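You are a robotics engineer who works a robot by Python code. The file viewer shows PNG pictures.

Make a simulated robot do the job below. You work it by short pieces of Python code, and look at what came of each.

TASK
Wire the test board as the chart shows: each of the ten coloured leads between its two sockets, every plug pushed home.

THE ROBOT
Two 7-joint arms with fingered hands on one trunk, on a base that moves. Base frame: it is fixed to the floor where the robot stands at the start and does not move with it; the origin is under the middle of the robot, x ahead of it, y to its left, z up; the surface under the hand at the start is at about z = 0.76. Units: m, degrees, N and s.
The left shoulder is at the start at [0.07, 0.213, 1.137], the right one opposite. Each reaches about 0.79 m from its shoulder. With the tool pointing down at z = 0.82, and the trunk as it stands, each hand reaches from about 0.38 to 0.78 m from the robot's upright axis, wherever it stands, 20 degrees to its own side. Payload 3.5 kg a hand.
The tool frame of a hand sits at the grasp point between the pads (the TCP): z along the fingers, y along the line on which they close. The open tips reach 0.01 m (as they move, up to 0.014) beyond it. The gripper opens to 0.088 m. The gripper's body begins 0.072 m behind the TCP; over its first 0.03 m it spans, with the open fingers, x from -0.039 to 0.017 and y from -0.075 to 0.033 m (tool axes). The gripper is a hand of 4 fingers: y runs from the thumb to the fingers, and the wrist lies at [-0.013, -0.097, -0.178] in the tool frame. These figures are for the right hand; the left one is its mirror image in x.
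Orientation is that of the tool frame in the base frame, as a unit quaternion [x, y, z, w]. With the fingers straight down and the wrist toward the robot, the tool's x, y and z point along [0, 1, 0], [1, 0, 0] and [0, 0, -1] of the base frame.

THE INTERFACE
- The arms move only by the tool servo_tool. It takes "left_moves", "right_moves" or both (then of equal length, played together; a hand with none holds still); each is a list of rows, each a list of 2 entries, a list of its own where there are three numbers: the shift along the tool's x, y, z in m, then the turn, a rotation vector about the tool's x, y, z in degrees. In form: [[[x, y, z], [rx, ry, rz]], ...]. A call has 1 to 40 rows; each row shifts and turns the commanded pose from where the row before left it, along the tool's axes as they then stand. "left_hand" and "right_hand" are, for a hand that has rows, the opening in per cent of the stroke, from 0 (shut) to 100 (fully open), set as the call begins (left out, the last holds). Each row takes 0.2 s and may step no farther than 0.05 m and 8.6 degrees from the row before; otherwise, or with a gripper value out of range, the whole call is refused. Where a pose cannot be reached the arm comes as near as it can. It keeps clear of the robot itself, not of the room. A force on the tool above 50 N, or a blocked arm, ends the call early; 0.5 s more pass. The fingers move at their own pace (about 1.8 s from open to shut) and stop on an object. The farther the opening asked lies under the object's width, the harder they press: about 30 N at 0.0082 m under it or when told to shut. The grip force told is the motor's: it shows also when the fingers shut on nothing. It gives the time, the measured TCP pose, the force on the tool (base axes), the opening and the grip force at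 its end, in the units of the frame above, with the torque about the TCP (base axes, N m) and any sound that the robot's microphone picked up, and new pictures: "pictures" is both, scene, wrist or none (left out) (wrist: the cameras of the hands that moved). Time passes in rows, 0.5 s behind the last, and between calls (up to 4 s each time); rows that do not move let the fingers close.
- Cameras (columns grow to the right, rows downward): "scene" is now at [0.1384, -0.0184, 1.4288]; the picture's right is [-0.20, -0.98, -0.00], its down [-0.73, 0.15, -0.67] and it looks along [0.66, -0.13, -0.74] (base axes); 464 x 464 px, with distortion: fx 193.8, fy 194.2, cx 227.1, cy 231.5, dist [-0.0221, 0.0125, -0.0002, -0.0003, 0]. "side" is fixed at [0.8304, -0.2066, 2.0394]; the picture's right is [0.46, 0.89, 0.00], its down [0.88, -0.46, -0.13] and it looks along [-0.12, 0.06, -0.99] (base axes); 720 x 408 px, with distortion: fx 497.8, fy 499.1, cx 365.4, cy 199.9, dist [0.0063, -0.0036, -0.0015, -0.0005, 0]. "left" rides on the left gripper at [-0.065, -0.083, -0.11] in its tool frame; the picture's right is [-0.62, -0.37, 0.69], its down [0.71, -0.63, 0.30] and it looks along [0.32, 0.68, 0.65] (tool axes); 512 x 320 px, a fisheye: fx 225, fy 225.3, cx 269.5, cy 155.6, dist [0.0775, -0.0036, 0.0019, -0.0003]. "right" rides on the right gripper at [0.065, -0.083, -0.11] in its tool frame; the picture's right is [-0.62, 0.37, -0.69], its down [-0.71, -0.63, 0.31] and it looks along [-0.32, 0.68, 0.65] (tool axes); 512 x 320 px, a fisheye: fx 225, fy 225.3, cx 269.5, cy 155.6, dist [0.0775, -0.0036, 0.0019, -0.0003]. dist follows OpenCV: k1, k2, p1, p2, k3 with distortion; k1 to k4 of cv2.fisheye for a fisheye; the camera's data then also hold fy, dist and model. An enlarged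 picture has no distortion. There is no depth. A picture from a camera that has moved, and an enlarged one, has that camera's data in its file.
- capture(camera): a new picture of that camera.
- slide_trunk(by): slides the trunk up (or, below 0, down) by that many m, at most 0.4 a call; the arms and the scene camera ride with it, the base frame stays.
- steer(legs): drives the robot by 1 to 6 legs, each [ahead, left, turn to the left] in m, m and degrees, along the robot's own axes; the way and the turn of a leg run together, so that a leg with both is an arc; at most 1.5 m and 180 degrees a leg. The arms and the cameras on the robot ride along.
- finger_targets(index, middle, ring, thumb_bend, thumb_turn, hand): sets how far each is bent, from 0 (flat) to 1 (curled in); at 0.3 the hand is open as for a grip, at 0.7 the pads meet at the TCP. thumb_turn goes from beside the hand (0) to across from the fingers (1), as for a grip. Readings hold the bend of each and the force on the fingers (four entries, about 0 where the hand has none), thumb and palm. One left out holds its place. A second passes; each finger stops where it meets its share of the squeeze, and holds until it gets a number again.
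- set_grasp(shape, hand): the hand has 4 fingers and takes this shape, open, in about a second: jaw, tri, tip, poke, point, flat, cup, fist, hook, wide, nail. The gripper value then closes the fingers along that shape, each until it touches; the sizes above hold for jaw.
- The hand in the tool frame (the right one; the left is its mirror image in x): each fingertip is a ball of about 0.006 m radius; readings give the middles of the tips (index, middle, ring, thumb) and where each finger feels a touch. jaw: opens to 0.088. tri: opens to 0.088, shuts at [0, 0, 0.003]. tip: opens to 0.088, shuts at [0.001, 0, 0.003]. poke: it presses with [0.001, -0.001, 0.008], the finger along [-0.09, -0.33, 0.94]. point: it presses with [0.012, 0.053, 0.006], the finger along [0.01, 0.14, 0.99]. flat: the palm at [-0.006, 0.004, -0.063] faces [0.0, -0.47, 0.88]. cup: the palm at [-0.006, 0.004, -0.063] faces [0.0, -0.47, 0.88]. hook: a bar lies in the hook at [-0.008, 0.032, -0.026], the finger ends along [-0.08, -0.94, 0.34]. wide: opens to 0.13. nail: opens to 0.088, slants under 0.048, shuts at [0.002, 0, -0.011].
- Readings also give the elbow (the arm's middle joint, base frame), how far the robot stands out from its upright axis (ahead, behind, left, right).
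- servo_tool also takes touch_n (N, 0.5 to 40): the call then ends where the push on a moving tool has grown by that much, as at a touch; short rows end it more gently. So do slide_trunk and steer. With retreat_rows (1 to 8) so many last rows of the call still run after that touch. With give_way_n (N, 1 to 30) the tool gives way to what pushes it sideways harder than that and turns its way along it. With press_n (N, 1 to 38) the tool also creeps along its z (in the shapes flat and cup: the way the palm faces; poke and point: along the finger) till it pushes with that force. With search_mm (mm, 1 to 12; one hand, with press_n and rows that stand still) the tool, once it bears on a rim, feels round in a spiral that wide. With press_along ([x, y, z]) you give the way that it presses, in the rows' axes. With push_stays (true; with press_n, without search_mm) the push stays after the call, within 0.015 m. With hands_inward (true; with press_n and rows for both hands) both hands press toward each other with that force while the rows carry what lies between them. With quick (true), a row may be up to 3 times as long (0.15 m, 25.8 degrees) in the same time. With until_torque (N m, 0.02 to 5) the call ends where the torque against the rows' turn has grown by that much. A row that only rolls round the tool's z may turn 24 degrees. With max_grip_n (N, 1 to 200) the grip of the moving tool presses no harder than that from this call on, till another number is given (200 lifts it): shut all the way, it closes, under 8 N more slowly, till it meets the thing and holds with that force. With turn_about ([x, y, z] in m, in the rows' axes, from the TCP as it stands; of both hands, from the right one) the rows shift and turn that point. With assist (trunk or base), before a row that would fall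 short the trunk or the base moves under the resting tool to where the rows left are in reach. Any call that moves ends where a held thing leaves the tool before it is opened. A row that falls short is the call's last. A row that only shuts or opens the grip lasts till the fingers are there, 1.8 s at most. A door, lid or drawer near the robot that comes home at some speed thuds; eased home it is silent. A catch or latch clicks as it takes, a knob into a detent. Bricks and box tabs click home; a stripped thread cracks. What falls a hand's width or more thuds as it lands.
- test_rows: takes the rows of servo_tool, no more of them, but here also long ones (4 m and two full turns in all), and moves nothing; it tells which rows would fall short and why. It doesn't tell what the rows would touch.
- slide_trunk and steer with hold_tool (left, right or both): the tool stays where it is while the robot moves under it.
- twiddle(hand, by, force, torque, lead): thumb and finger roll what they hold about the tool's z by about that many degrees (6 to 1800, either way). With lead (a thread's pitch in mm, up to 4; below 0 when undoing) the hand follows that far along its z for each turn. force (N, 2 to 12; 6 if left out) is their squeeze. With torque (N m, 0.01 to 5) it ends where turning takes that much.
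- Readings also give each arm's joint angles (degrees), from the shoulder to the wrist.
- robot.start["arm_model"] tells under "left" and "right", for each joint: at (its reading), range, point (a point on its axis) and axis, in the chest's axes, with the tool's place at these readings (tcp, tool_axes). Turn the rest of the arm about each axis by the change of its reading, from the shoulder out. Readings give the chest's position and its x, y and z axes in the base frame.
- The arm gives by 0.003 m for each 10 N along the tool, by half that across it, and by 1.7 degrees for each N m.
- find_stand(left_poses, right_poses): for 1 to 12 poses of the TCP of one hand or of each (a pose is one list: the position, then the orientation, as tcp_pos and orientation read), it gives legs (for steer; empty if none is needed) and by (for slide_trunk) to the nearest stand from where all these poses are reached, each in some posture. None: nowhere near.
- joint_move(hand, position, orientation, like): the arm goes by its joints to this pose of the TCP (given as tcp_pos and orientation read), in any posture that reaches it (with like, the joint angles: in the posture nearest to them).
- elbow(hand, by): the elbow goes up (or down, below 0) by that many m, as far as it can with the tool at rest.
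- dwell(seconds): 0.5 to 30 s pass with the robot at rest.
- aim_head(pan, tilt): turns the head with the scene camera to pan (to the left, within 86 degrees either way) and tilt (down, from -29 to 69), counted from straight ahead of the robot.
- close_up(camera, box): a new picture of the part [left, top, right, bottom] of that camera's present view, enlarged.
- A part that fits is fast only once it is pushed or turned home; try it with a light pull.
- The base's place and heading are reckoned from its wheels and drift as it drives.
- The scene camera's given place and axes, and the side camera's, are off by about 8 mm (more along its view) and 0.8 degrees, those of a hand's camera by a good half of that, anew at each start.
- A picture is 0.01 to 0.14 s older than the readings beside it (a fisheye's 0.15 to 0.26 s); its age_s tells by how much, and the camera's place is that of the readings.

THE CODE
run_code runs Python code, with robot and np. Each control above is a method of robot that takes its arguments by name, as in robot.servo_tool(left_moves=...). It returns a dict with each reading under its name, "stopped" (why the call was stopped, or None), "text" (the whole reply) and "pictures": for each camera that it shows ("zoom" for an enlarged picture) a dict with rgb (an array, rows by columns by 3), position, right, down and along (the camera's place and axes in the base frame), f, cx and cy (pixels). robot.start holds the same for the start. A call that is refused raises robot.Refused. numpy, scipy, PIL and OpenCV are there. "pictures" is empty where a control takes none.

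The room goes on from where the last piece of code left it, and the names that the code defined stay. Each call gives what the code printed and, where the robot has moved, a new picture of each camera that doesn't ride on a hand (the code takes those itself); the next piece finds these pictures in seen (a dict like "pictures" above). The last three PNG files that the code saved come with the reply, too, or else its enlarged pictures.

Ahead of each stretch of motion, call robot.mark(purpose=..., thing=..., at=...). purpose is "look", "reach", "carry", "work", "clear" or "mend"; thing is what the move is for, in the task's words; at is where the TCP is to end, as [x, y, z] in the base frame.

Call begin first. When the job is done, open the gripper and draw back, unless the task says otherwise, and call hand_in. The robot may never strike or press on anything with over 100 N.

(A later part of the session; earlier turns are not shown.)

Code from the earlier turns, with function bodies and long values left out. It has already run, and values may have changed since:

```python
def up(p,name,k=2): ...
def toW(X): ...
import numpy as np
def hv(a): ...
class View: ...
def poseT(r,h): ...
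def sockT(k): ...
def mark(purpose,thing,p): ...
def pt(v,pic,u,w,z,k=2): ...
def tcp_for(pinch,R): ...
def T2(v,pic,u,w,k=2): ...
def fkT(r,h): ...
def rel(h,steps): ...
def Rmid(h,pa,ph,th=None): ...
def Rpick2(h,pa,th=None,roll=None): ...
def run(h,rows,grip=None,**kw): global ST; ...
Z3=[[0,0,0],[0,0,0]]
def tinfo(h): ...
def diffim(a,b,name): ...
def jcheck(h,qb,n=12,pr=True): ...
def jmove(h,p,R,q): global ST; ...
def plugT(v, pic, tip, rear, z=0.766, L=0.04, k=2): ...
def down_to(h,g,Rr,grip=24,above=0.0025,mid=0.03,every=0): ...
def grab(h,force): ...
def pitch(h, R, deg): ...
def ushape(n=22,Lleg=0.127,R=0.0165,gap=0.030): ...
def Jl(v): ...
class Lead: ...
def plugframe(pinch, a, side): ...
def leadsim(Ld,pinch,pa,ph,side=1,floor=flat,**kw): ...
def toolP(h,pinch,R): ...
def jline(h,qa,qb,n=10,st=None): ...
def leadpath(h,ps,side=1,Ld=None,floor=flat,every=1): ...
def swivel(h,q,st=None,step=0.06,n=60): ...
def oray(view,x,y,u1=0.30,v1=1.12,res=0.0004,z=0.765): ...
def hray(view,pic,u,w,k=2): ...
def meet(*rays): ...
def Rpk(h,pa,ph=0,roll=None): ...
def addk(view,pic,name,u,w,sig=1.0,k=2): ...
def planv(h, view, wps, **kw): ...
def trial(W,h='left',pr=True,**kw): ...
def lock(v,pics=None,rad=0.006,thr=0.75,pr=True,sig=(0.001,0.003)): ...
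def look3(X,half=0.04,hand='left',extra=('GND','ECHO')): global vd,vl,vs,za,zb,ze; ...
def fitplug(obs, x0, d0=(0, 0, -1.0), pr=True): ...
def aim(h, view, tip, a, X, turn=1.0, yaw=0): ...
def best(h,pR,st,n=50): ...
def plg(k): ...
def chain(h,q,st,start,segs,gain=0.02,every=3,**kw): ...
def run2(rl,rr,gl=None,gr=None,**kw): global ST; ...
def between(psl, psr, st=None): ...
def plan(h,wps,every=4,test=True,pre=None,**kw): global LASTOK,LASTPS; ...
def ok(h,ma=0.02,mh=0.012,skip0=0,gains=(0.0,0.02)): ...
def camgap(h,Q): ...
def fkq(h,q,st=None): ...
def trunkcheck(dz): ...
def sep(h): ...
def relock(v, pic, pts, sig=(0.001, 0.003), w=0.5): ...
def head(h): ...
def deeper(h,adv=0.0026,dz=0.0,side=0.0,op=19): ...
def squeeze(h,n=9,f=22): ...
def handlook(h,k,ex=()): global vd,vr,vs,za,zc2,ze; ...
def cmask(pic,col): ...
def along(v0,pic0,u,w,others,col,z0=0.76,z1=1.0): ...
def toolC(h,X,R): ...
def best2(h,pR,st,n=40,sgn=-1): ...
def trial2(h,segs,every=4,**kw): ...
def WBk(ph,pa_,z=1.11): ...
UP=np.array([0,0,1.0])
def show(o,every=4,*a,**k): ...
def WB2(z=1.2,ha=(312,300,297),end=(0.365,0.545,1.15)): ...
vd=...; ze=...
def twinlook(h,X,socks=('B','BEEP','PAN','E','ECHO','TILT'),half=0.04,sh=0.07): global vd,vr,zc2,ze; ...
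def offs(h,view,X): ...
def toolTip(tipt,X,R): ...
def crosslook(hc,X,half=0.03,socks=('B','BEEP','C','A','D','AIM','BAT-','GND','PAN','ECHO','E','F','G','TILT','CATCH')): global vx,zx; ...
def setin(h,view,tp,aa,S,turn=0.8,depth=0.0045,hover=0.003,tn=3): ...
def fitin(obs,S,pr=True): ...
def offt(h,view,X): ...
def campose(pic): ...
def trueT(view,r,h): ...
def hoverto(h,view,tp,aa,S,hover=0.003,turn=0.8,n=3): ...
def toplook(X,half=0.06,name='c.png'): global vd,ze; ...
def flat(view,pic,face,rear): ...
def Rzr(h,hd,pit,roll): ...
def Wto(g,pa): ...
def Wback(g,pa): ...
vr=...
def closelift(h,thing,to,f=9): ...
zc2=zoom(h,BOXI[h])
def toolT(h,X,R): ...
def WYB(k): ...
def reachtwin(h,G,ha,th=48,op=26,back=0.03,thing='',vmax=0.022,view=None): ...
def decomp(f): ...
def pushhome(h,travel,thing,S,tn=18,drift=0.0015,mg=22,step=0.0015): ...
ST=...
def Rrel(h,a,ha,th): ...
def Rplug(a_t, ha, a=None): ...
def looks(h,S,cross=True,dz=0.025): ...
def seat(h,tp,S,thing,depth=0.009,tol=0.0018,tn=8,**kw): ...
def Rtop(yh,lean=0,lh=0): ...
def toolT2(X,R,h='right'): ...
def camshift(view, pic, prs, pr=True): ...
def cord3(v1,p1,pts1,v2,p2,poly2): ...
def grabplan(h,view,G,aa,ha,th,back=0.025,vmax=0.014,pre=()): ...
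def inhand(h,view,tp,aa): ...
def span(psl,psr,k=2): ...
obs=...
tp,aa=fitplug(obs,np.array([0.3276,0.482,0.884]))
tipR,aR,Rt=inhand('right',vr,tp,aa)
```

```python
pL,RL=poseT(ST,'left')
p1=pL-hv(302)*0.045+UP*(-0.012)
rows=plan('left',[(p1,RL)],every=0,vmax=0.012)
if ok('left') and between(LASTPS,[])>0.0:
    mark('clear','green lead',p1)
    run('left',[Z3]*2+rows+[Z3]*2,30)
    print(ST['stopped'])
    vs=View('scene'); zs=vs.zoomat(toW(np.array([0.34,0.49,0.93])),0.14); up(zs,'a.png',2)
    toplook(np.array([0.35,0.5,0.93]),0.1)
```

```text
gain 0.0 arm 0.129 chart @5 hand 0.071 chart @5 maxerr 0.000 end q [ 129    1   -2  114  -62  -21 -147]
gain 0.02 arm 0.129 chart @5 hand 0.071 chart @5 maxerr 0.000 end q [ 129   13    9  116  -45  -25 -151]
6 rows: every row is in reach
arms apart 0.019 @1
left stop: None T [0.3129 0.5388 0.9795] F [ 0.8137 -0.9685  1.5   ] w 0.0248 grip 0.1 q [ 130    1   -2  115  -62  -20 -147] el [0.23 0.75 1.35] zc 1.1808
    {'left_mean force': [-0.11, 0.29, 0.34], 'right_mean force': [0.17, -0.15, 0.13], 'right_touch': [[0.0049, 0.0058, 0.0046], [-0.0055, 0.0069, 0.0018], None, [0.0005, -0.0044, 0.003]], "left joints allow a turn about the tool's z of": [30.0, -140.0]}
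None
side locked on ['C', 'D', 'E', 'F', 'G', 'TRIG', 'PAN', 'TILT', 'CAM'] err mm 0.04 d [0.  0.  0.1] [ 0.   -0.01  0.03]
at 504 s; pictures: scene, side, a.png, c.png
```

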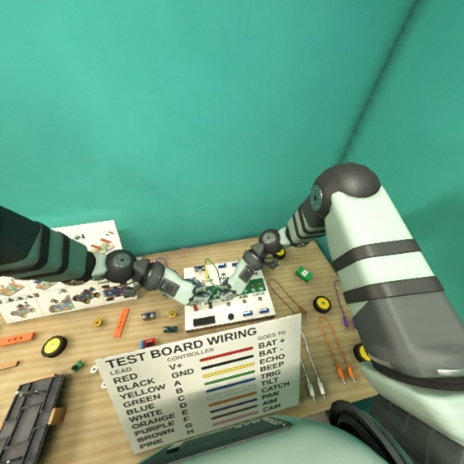

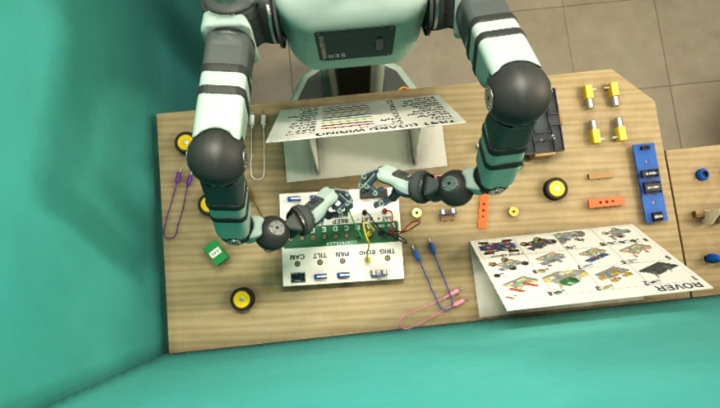

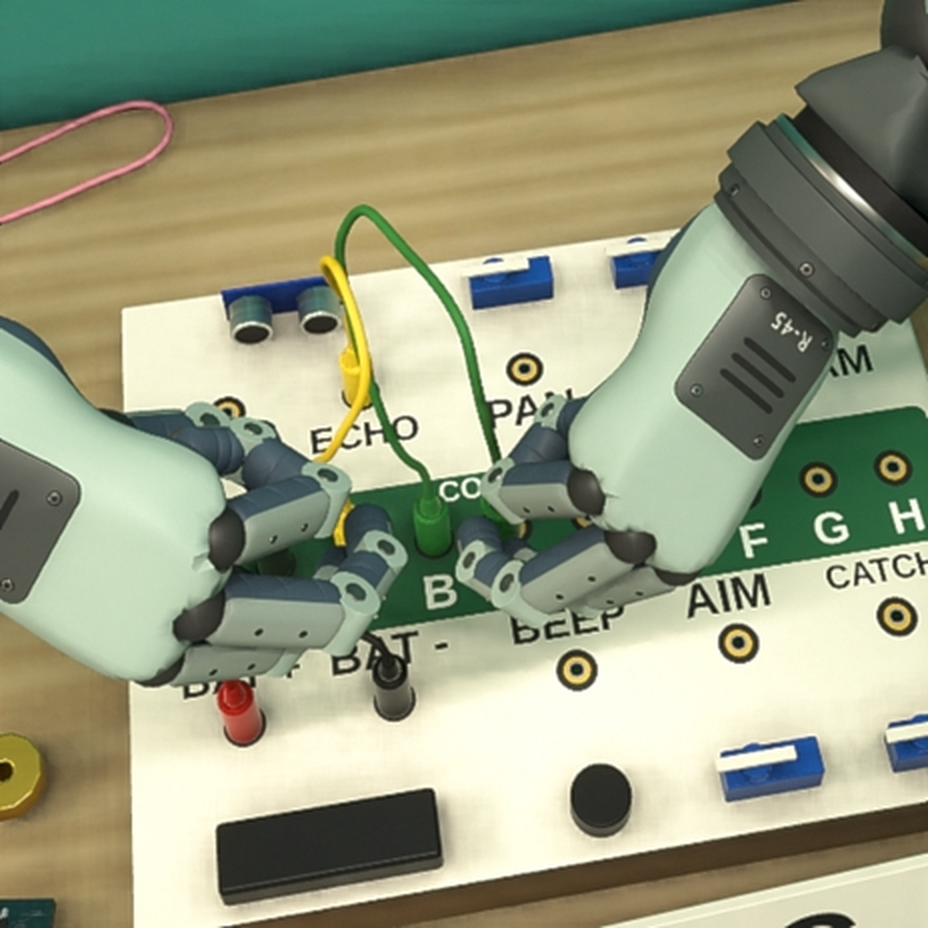

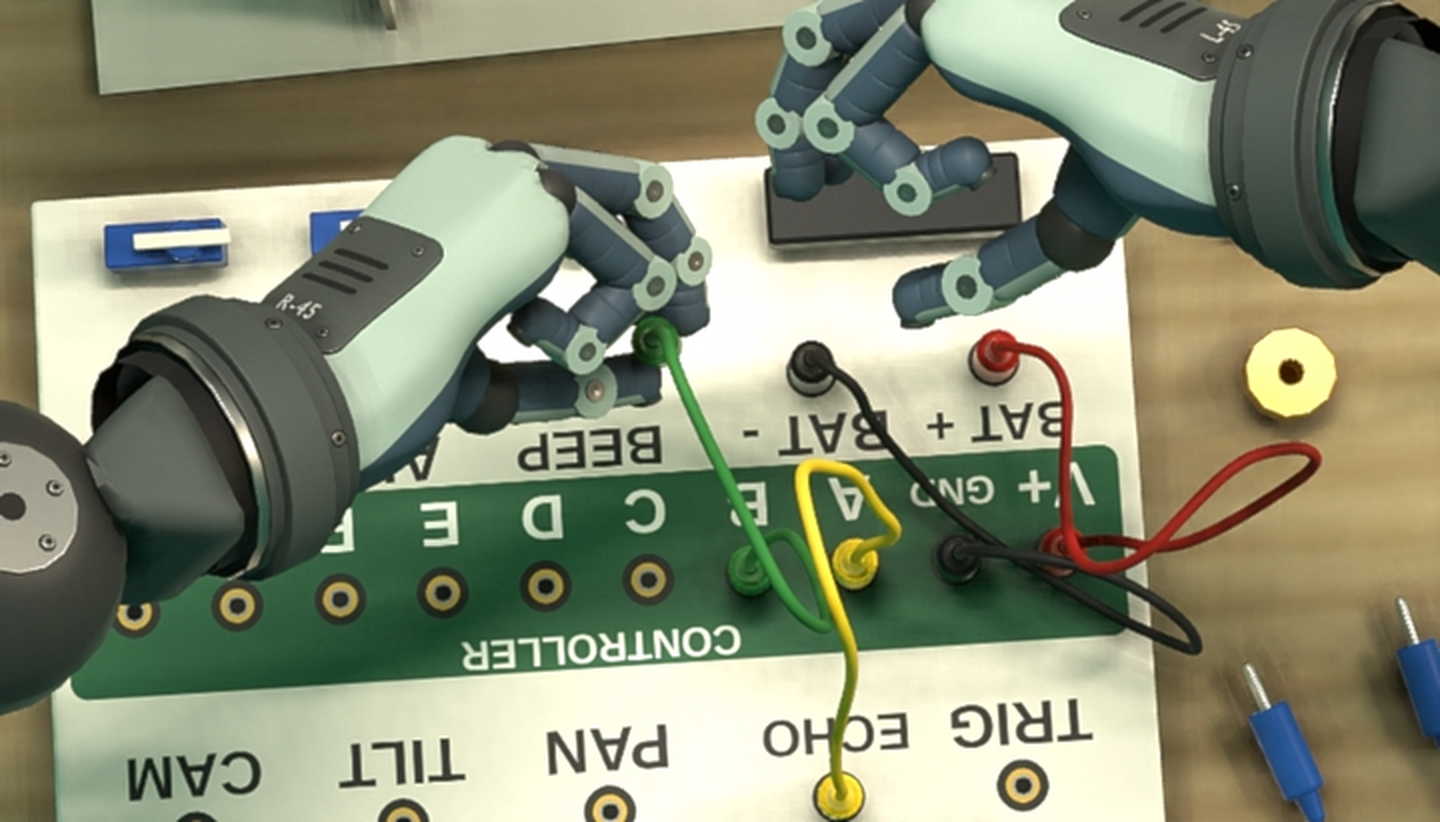

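```python
S=sockT('BEEP')
Rg=Rplug(aR,64)
w1=toolTip(tipR,S+np.array([0,0.002,0.03]),Rg); w2=toolTip(tipR,S+UP*0.010,Rg)
rows=planv('right',vr,[w1,w2],every=0,vmax=0.01)
if ok('right',mh=0.003) and between([],LASTPS)>0.01:
    mark('carry','green plug to BEEP',w2[0])
    run('right',rows+[Z3]*2)
    print(ST['stopped'])
    looks('right',S)
```

```text
gain 0.0 arm 0.113 chart @10 hand 0.022 partsN @10 maxerr 0.000 end q [ 103    4  -10   91  -65  -28 -152]
gain 0.02 arm 0.119 chart @10 hand 0.022 partsN @10 maxerr 0.000 end q [ 105    9   -2   93  -55  -32 -156]
11 rows: every row is in reach
arms apart 0.034 @0
right stop: None T [0.3244 0.4561 0.8361] F [0.3351 0.2402 0.2   ] w 0.007 grip 7.9 q [ 104    4  -10   92  -65  -28 -152] el [0.27 0.29 1.22] zc 1.1808
    {'left_mean force': [-0.09, -0.07, 0.09], 'right_mean force': [-0.37, 0.08, -0.03], 'right_touch': [[0.006, 0.006, 0.0053], [-0.0059, 0.0071, 0.0013], None, [-0.0002, -0.0039, 0.0025]], "right joints allow a turn about the tool's z of": [180.0, -30.0]}
None
right locked on ['BEEP', 'AIM', 'C', 'D', 'E', 'F', 'G', 'PAN', 'TILT'] err mm 0.06 d [2.  0.7 0.3] [-0.04  0.05 -0.1 ]
side locked on ['C', 'D', 'E', 'F', 'G', 'H', 'TRIG', 'PAN', 'TILT', 'CAM'] err mm 0.06 d [0.  0.  0.1] [ 0.   -0.01  0.03]
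left locked on ['C', 'D', 'E', 'CATCH', 'BEEP'] err mm 0.06 d [-0.4 -1.9  0.5] [-0.07  0.06 -0.16]
at 506 s; pictures: scene, side, b.png, c.png, a.png
```

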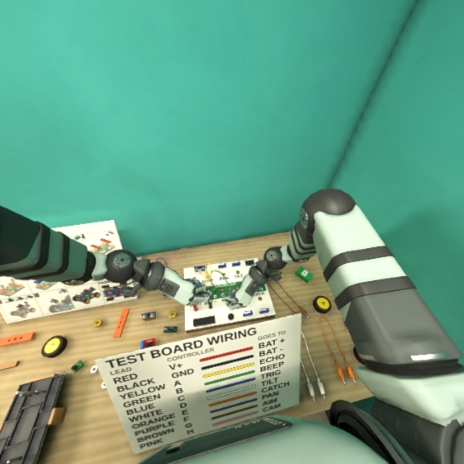

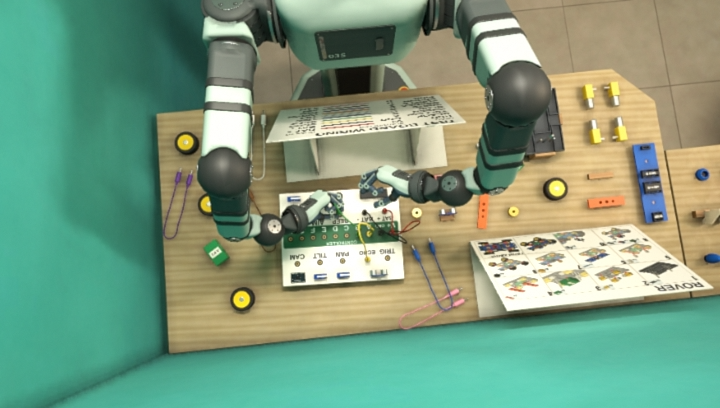

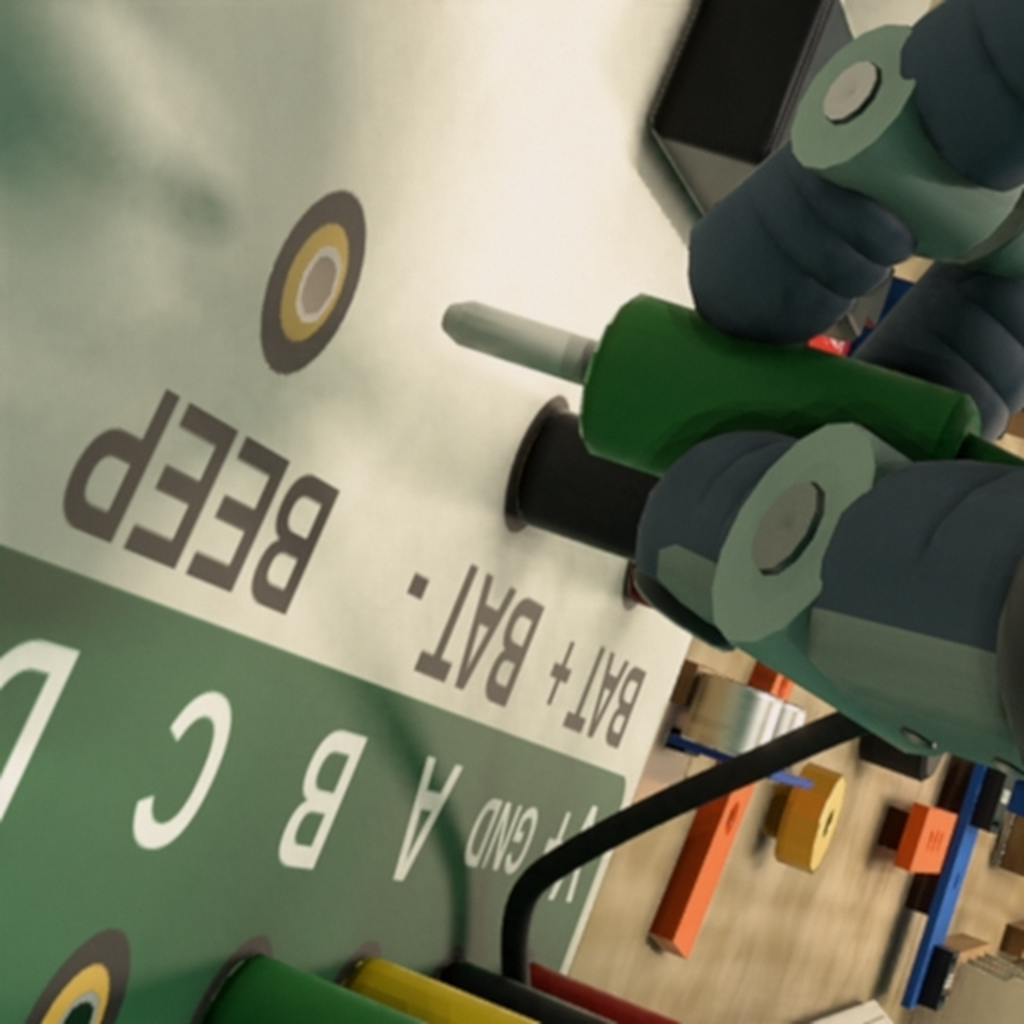

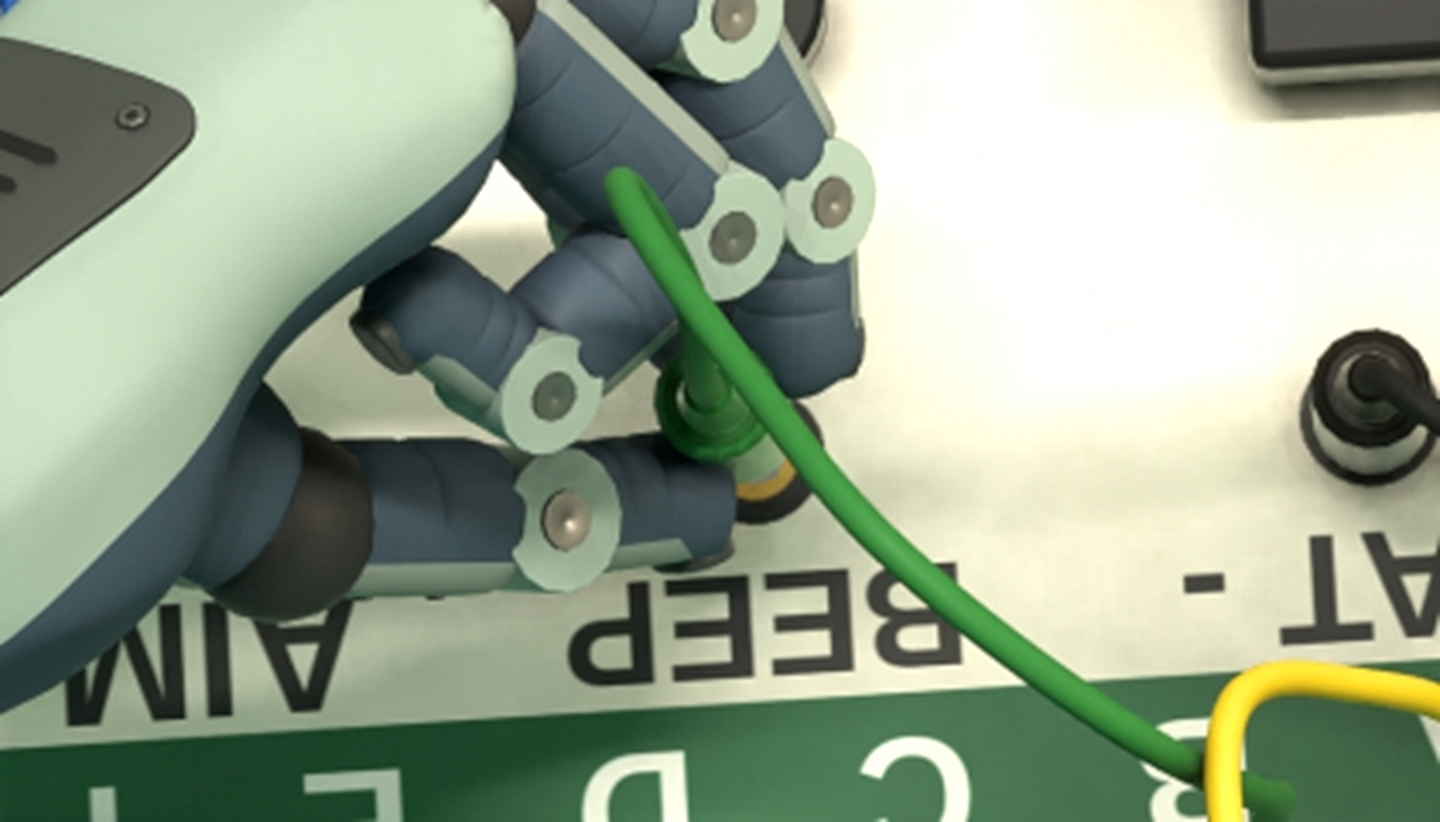

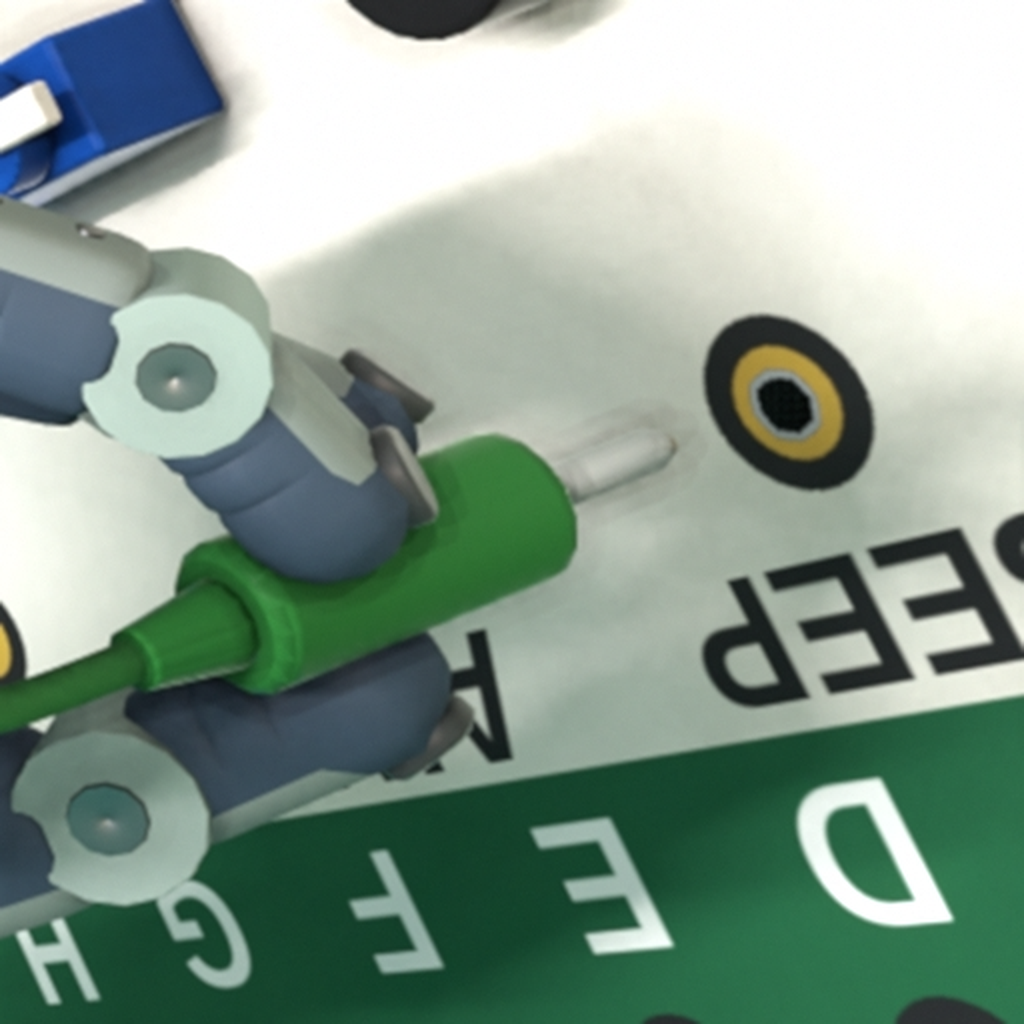

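```python
obs=[(vr,zc2,'tip',443,319),(vr,zc2,'face',611,370),
     (vx,zx,'tip',676,442),(vx,zx,'face',535,497),(vx,zx,'rear',232,618),(vx,zx,'boot',127,664),(vd,ze,'rear',712,405)]
tp,aa=fitplug(obs,S+UP*0.01)
print((tp-S)*1000)
rows=hoverto('right',vr,tp,aa,S,hover=0.0025)
mark('carry','green plug to BEEP',S+UP*0.031)
run('right',rows+[Z3]*2)
looks('right',S)
```

```text
plug tip [0.3255 0.4618 0.8082] dir [-0.002  0.076 -0.997] tilt 4.4 heading 91 max res mm 0.73
[-0.4542  0.9333 10.6868]
move [ 0.4  0.9 -8.1]
right stop: None T [0.3258 0.4577 0.8297] F [-0.4842 -0.4068 -0.3   ] w 0.0071 grip 8.6 q [ 104    1  -10   92  -63  -26 -151] el [0.27 0.31 1.23] zc 1.1808
    {'left_mean force': [-0.3, -0.26, -0.11], 'right_mean force': [0.15, 0.12, -0.08], 'right_touch': [[0.0049, 0.0063, 0.0052], [-0.0059, 0.007, 0.001], None, [0.0, -0.0041, 0.0036]], "right joints allow a turn about the tool's z of": [180.0, -30.0]}
right locked on ['BEEP', 'AIM', 'C', 'D', 'E', 'F', 'G', 'PAN', 'TILT'] err mm 0.07 d [1.9 2.3 0.4] [-0.01  0.06 -0.04]
side locked on ['C', 'D', 'E', 'F', 'G', 'H', 'TRIG', 'PAN', 'TILT', 'CAM'] err mm 0.06 d [ 0.  -0.   0.1] [ 0.   -0.01  0.03]
left locked on ['C', 'BEEP', 'D', 'E'] err mm 0.09 d [-0.2 -2.1  0.2] [-0.09  0.15 -0.15]
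at 507 s; pictures: scene, side, b.png, c.png, a.png
```

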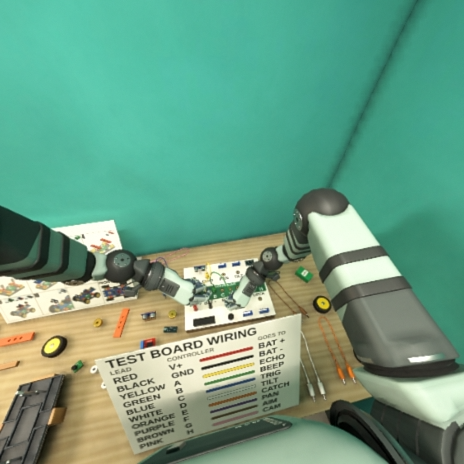

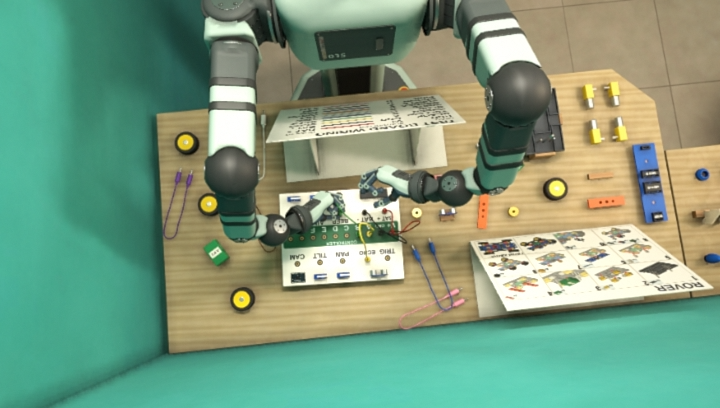

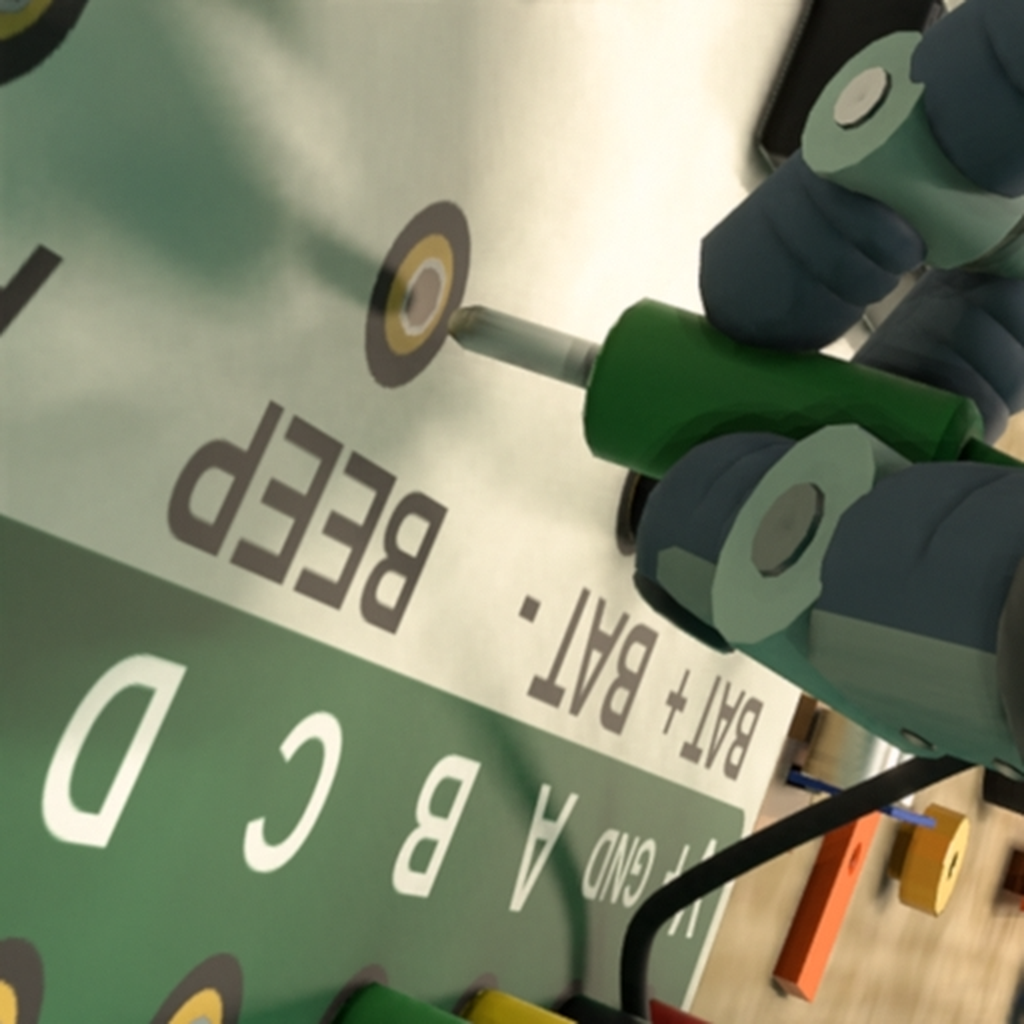

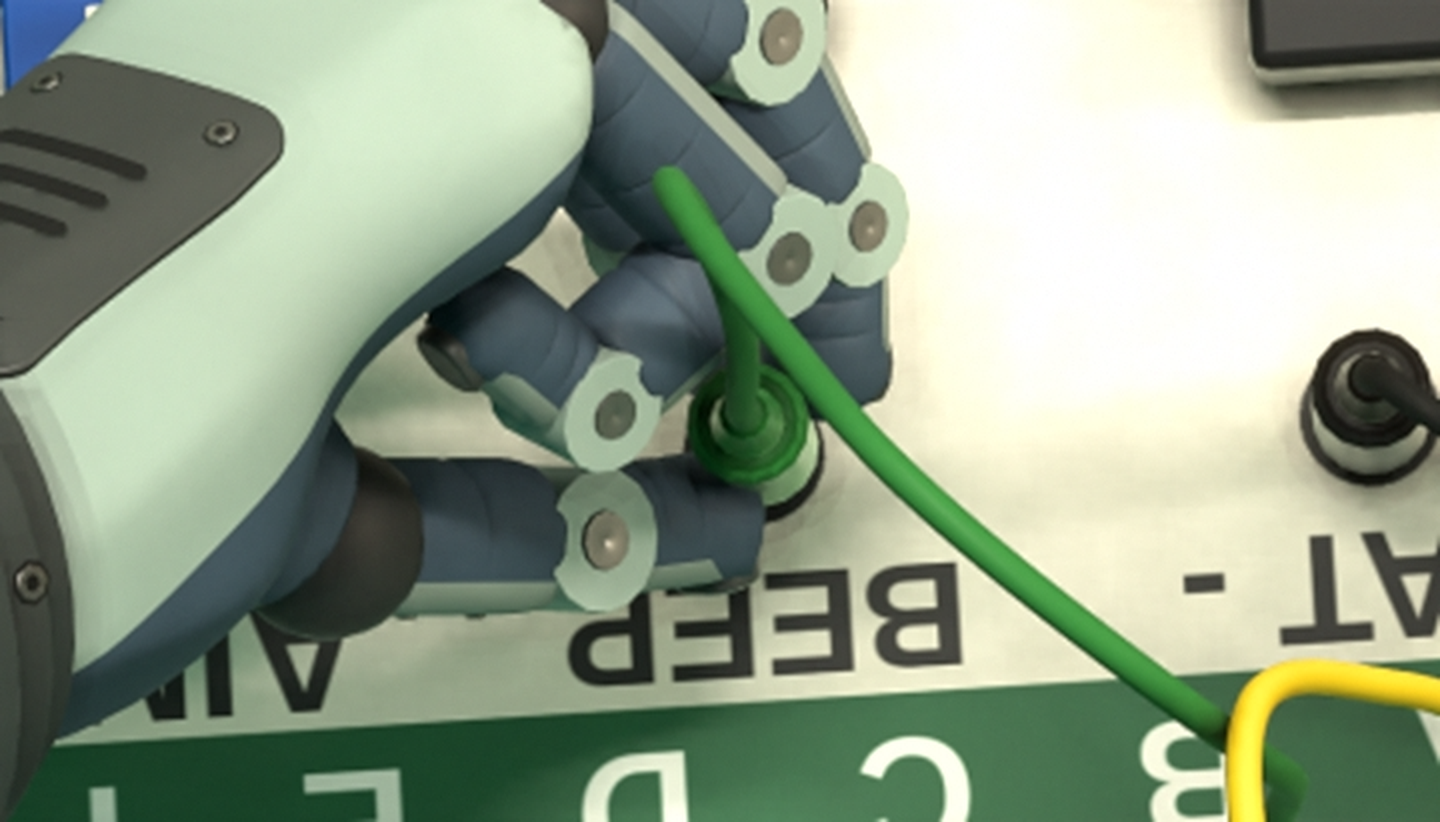

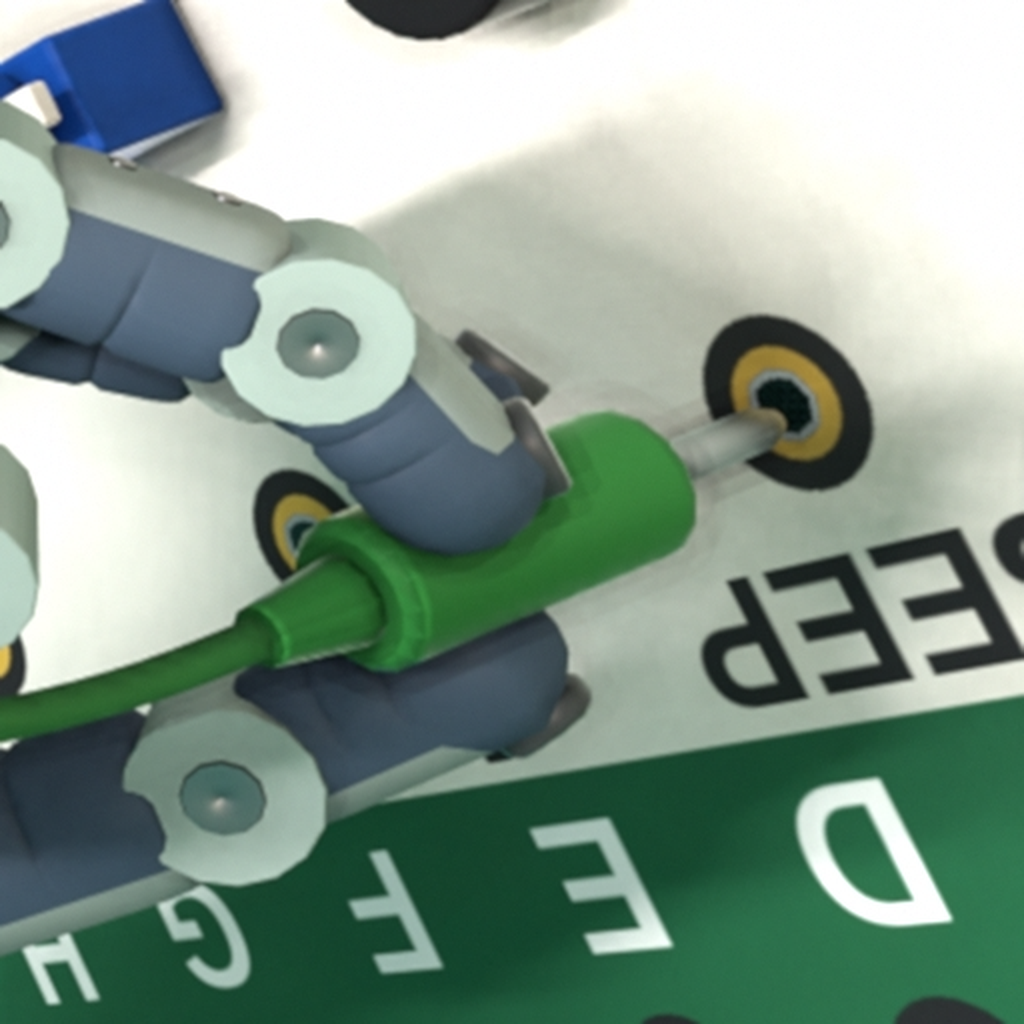

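```python
obs=[(vr,zc2,'tip',447,324),(vr,zc2,'face',614,374),
     (vx,zx,'tip',785,419),(vx,zx,'face',650,475),(vx,zx,'rear',358,594),(vx,zx,'boot',253,639),(vd,ze,'rear',749,426)]
tp,aa=fitplug(obs,S+UP*0.003)
print((tp-S)*1000)
if seat('right',tp,S,'green plug in BEEP'):
    print(ST['stopped'])
    looks('right',S)
```

```text
plug tip [0.3271 0.463  0.8   ] dir [-0.005  0.032 -0.999] tilt 1.9 heading 99 max res mm 0.82
[1.1431 2.1782 2.473 ]
offset mm [-1.1 -2.2 -2.5]
NOT SET
at 507 s; pictures: none, as the robot has not moved
```

```python
import dis,io
s=io.StringIO(); dis.dis(seat,file=s); print(' '.join(l.split()[-1] for l in s.getvalue().split('\n') if ('LOAD_' in l or 'BINARY' in l))[-900:])
mark('carry','green plug to BEEP',S+UP*0.031)
e=S-tp
run('right',rel('right',[[e[0],e[1],-0.0005]])+[Z3]*2)
looks('right',S)
```

```text
tp) (-) NULL) mm') (np) NULL|self) (e) (1000) (*) (1) (np) (linalg) NULL|self) (e) (None) (2) BINARY_SLICE (tol) NULL) SET') (e) (2) BINARY_SUBSCR (depth) (+) (0.0003) (-) NULL) (np) NULL|self) (L) (0.0015) (/) NULL) ('work') S) (UP) (0.023) (*) (+) NULL) (h) NULL) e) (0) BINARY_SUBSCR (e) (1) BINARY_SUBSCR (-0.0003) (0) (0) (L) (n) (/) (n) (*) (+) (Z3) (+) ('touch_n') (tn) (kw) NULL) (h)
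right stop: None T [0.3253 0.4563 0.8274] F [0.0755 0.3526 0.5   ] w 0.0071 grip 8.7 q [ 104    2  -11   93  -63  -26 -152] el [0.28 0.31 1.23] zc 1.1808
    {'left_mean force': [-0.16, -0.35, -0.27], 'right_mean force': [0.09, 0.09, -0.4], 'right_touch': [[0.0053, 0.0058, 0.0048], [-0.0056, 0.0068, 0.0013], None, [0.0002, -0.0041, 0.0029]], "right joints allow a turn about the tool's z of": [180.0, -30.0]}
right locked on ['AIM', 'C', 'D', 'E', 'F', 'G', 'PAN', 'TILT'] err mm 0.07 d [2.4 1.6 1.7] [ 0.1   0.04 -0.13]
side locked on ['C', 'D', 'E', 'F', 'G', 'H', 'TRIG', 'PAN', 'TILT', 'CAM'] err mm 0.05 d [0.  0.  0.1] [ 0.   -0.01  0.03]
left locked on ['C', 'BEEP', 'D', 'E'] err mm 0.08 d [-0.2 -1.9  0.4] [-0.1   0.1  -0.16]
at 508 s; pictures: scene, side, b.png, c.png, a.png
```

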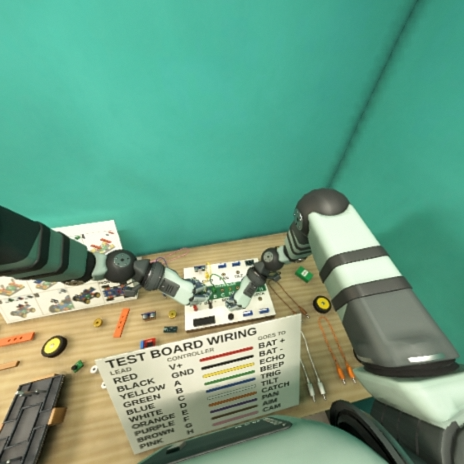

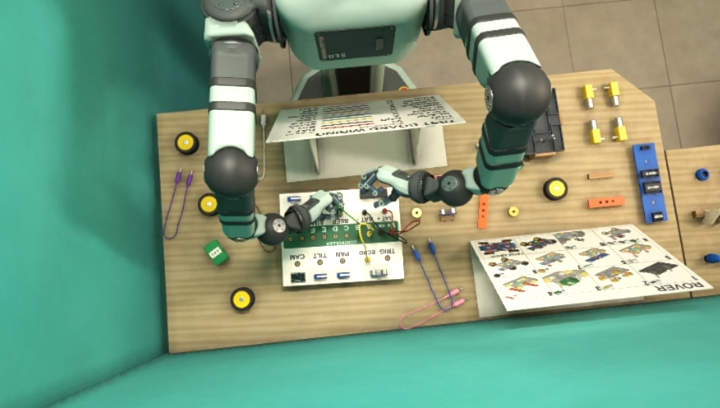

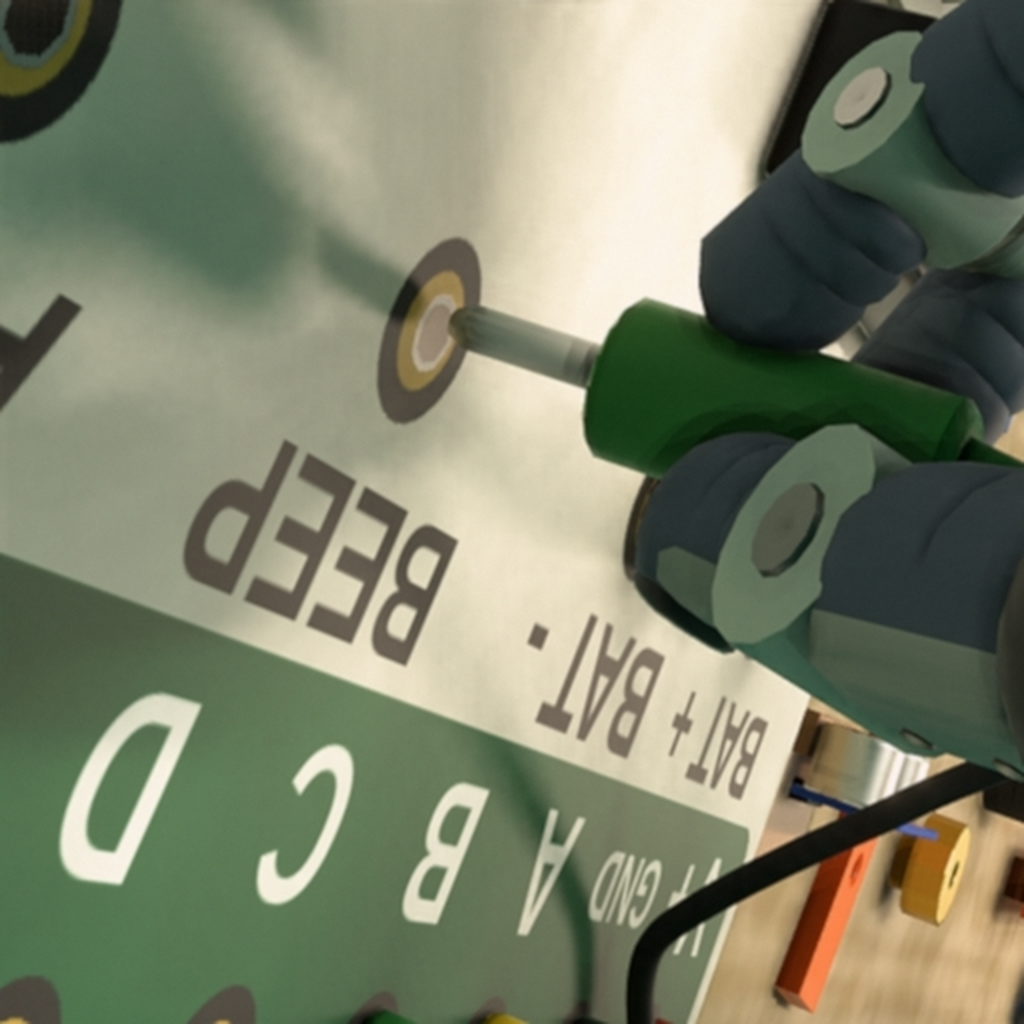

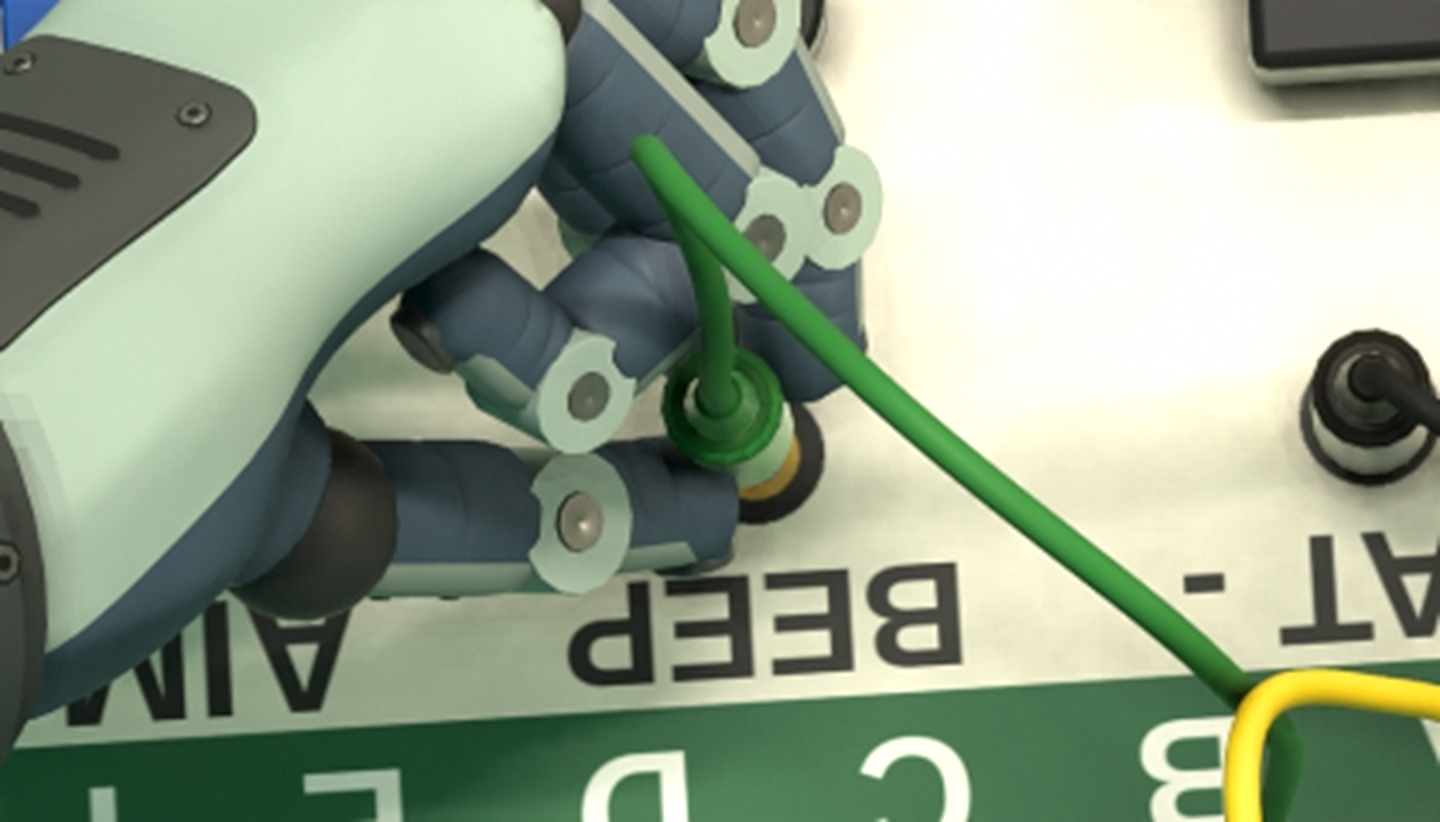

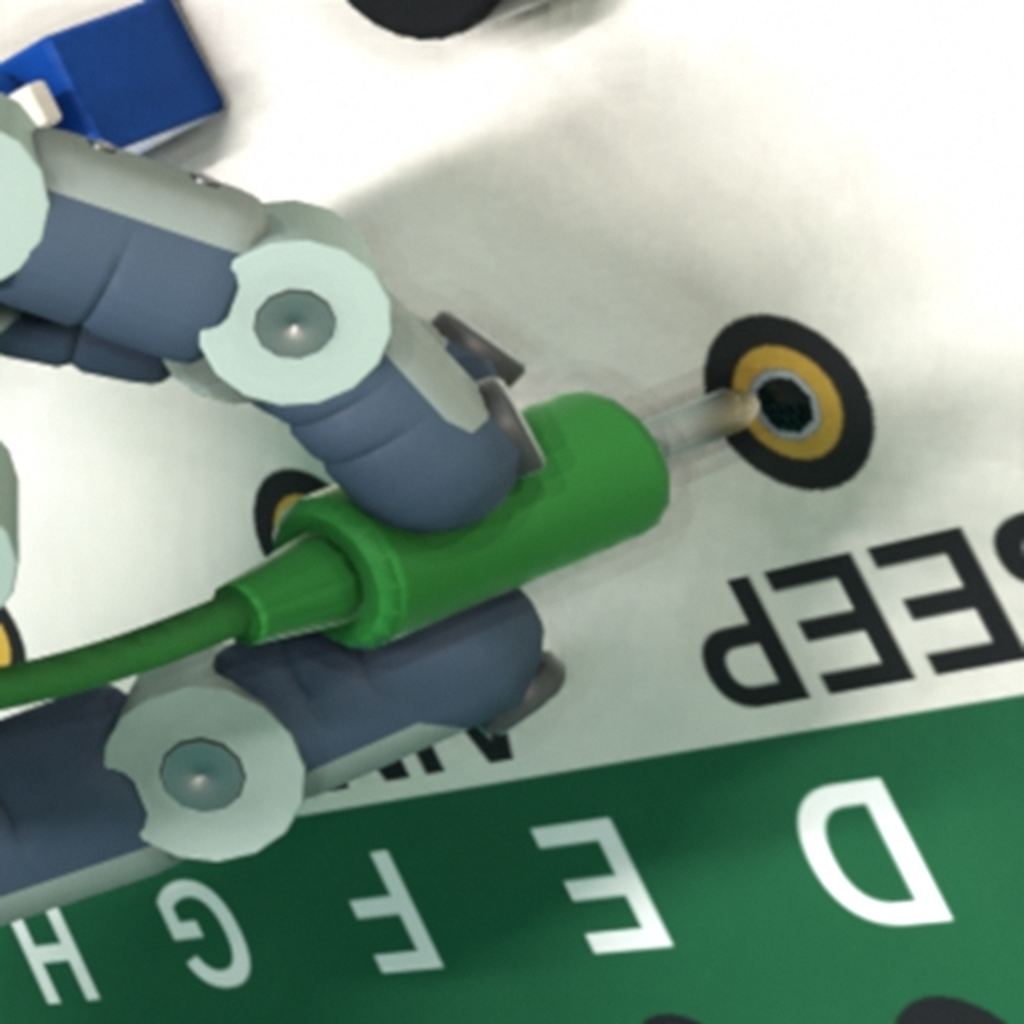

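```python
obs=[(vr,zc2,'tip',449,324),(vr,zc2,'face',614,374),
     (vx,zx,'tip',760,403),(vx,zx,'face',624,456),(vx,zx,'rear',333,573),(vx,zx,'boot',231,617),(vd,ze,'rear',724,408)]
tp,aa=fitplug(obs,S+UP*0.002)
print((tp-S)*1000)
if seat('right',tp,S,'green plug in BEEP'):
    print(ST['stopped'])
    looks('right',S)
```

```text
plug tip [0.3251 0.4609 0.7993] dir [-0.003  0.035 -0.999] tilt 2.0 heading 94 max res mm 0.76
[-0.8333  0.0013  1.7587]
offset mm [ 0.8 -0.  -1.8]
right stop: None T [0.3247 0.4548 0.8197] F [0.0793 1.4296 3.2   ] w 0.0068 grip 9.0 q [ 102    2  -11   91  -63  -26 -152] el [0.27 0.31 1.22] zc 1.1808
    {'right_touch': [[0.0051, 0.0058, 0.005], [-0.0056, 0.0067, 0.002], None, [-0.0011, -0.0039, 0.0028]], "right joints allow a turn about the tool's z of": [190.0, -30.0]}
  pinch [0.3262 0.4569 0.8167] ff [3.3, 4.3, 0.1, 0.1, 7.6, 0.1] tips [0.0071, 0.0078, 0.0023] [0.0003, -0.0074, 0.002] touch [[0.0051, 0.0058, 0.005], [-0.0056, 0.0067, 0.002], None, [-0.0011, -0.0039, 0.0028]] depth [0.0072, -0.002, None, 0.0014]
None
right locked on ['AIM', 'D', 'E', 'F', 'G', 'PAN', 'TILT'] err mm 0.06 d [1.1 2.2 2. ] [ 0.11  0.05 -0.01]
side locked on ['C', 'D', 'E', 'F', 'G', 'H', 'TRIG', 'PAN', 'TILT', 'CAM'] err mm 0.05 d [0.  0.  0.1] [ 0.   -0.01  0.03]
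left locked on ['C', 'D', 'E', 'BEEP'] err mm 0.11 d [-0.3 -1.8  0.7] [-0.05  0.21 -0.09]
at 510 s; pictures: scene, side, b.png, c.png, a.png
```

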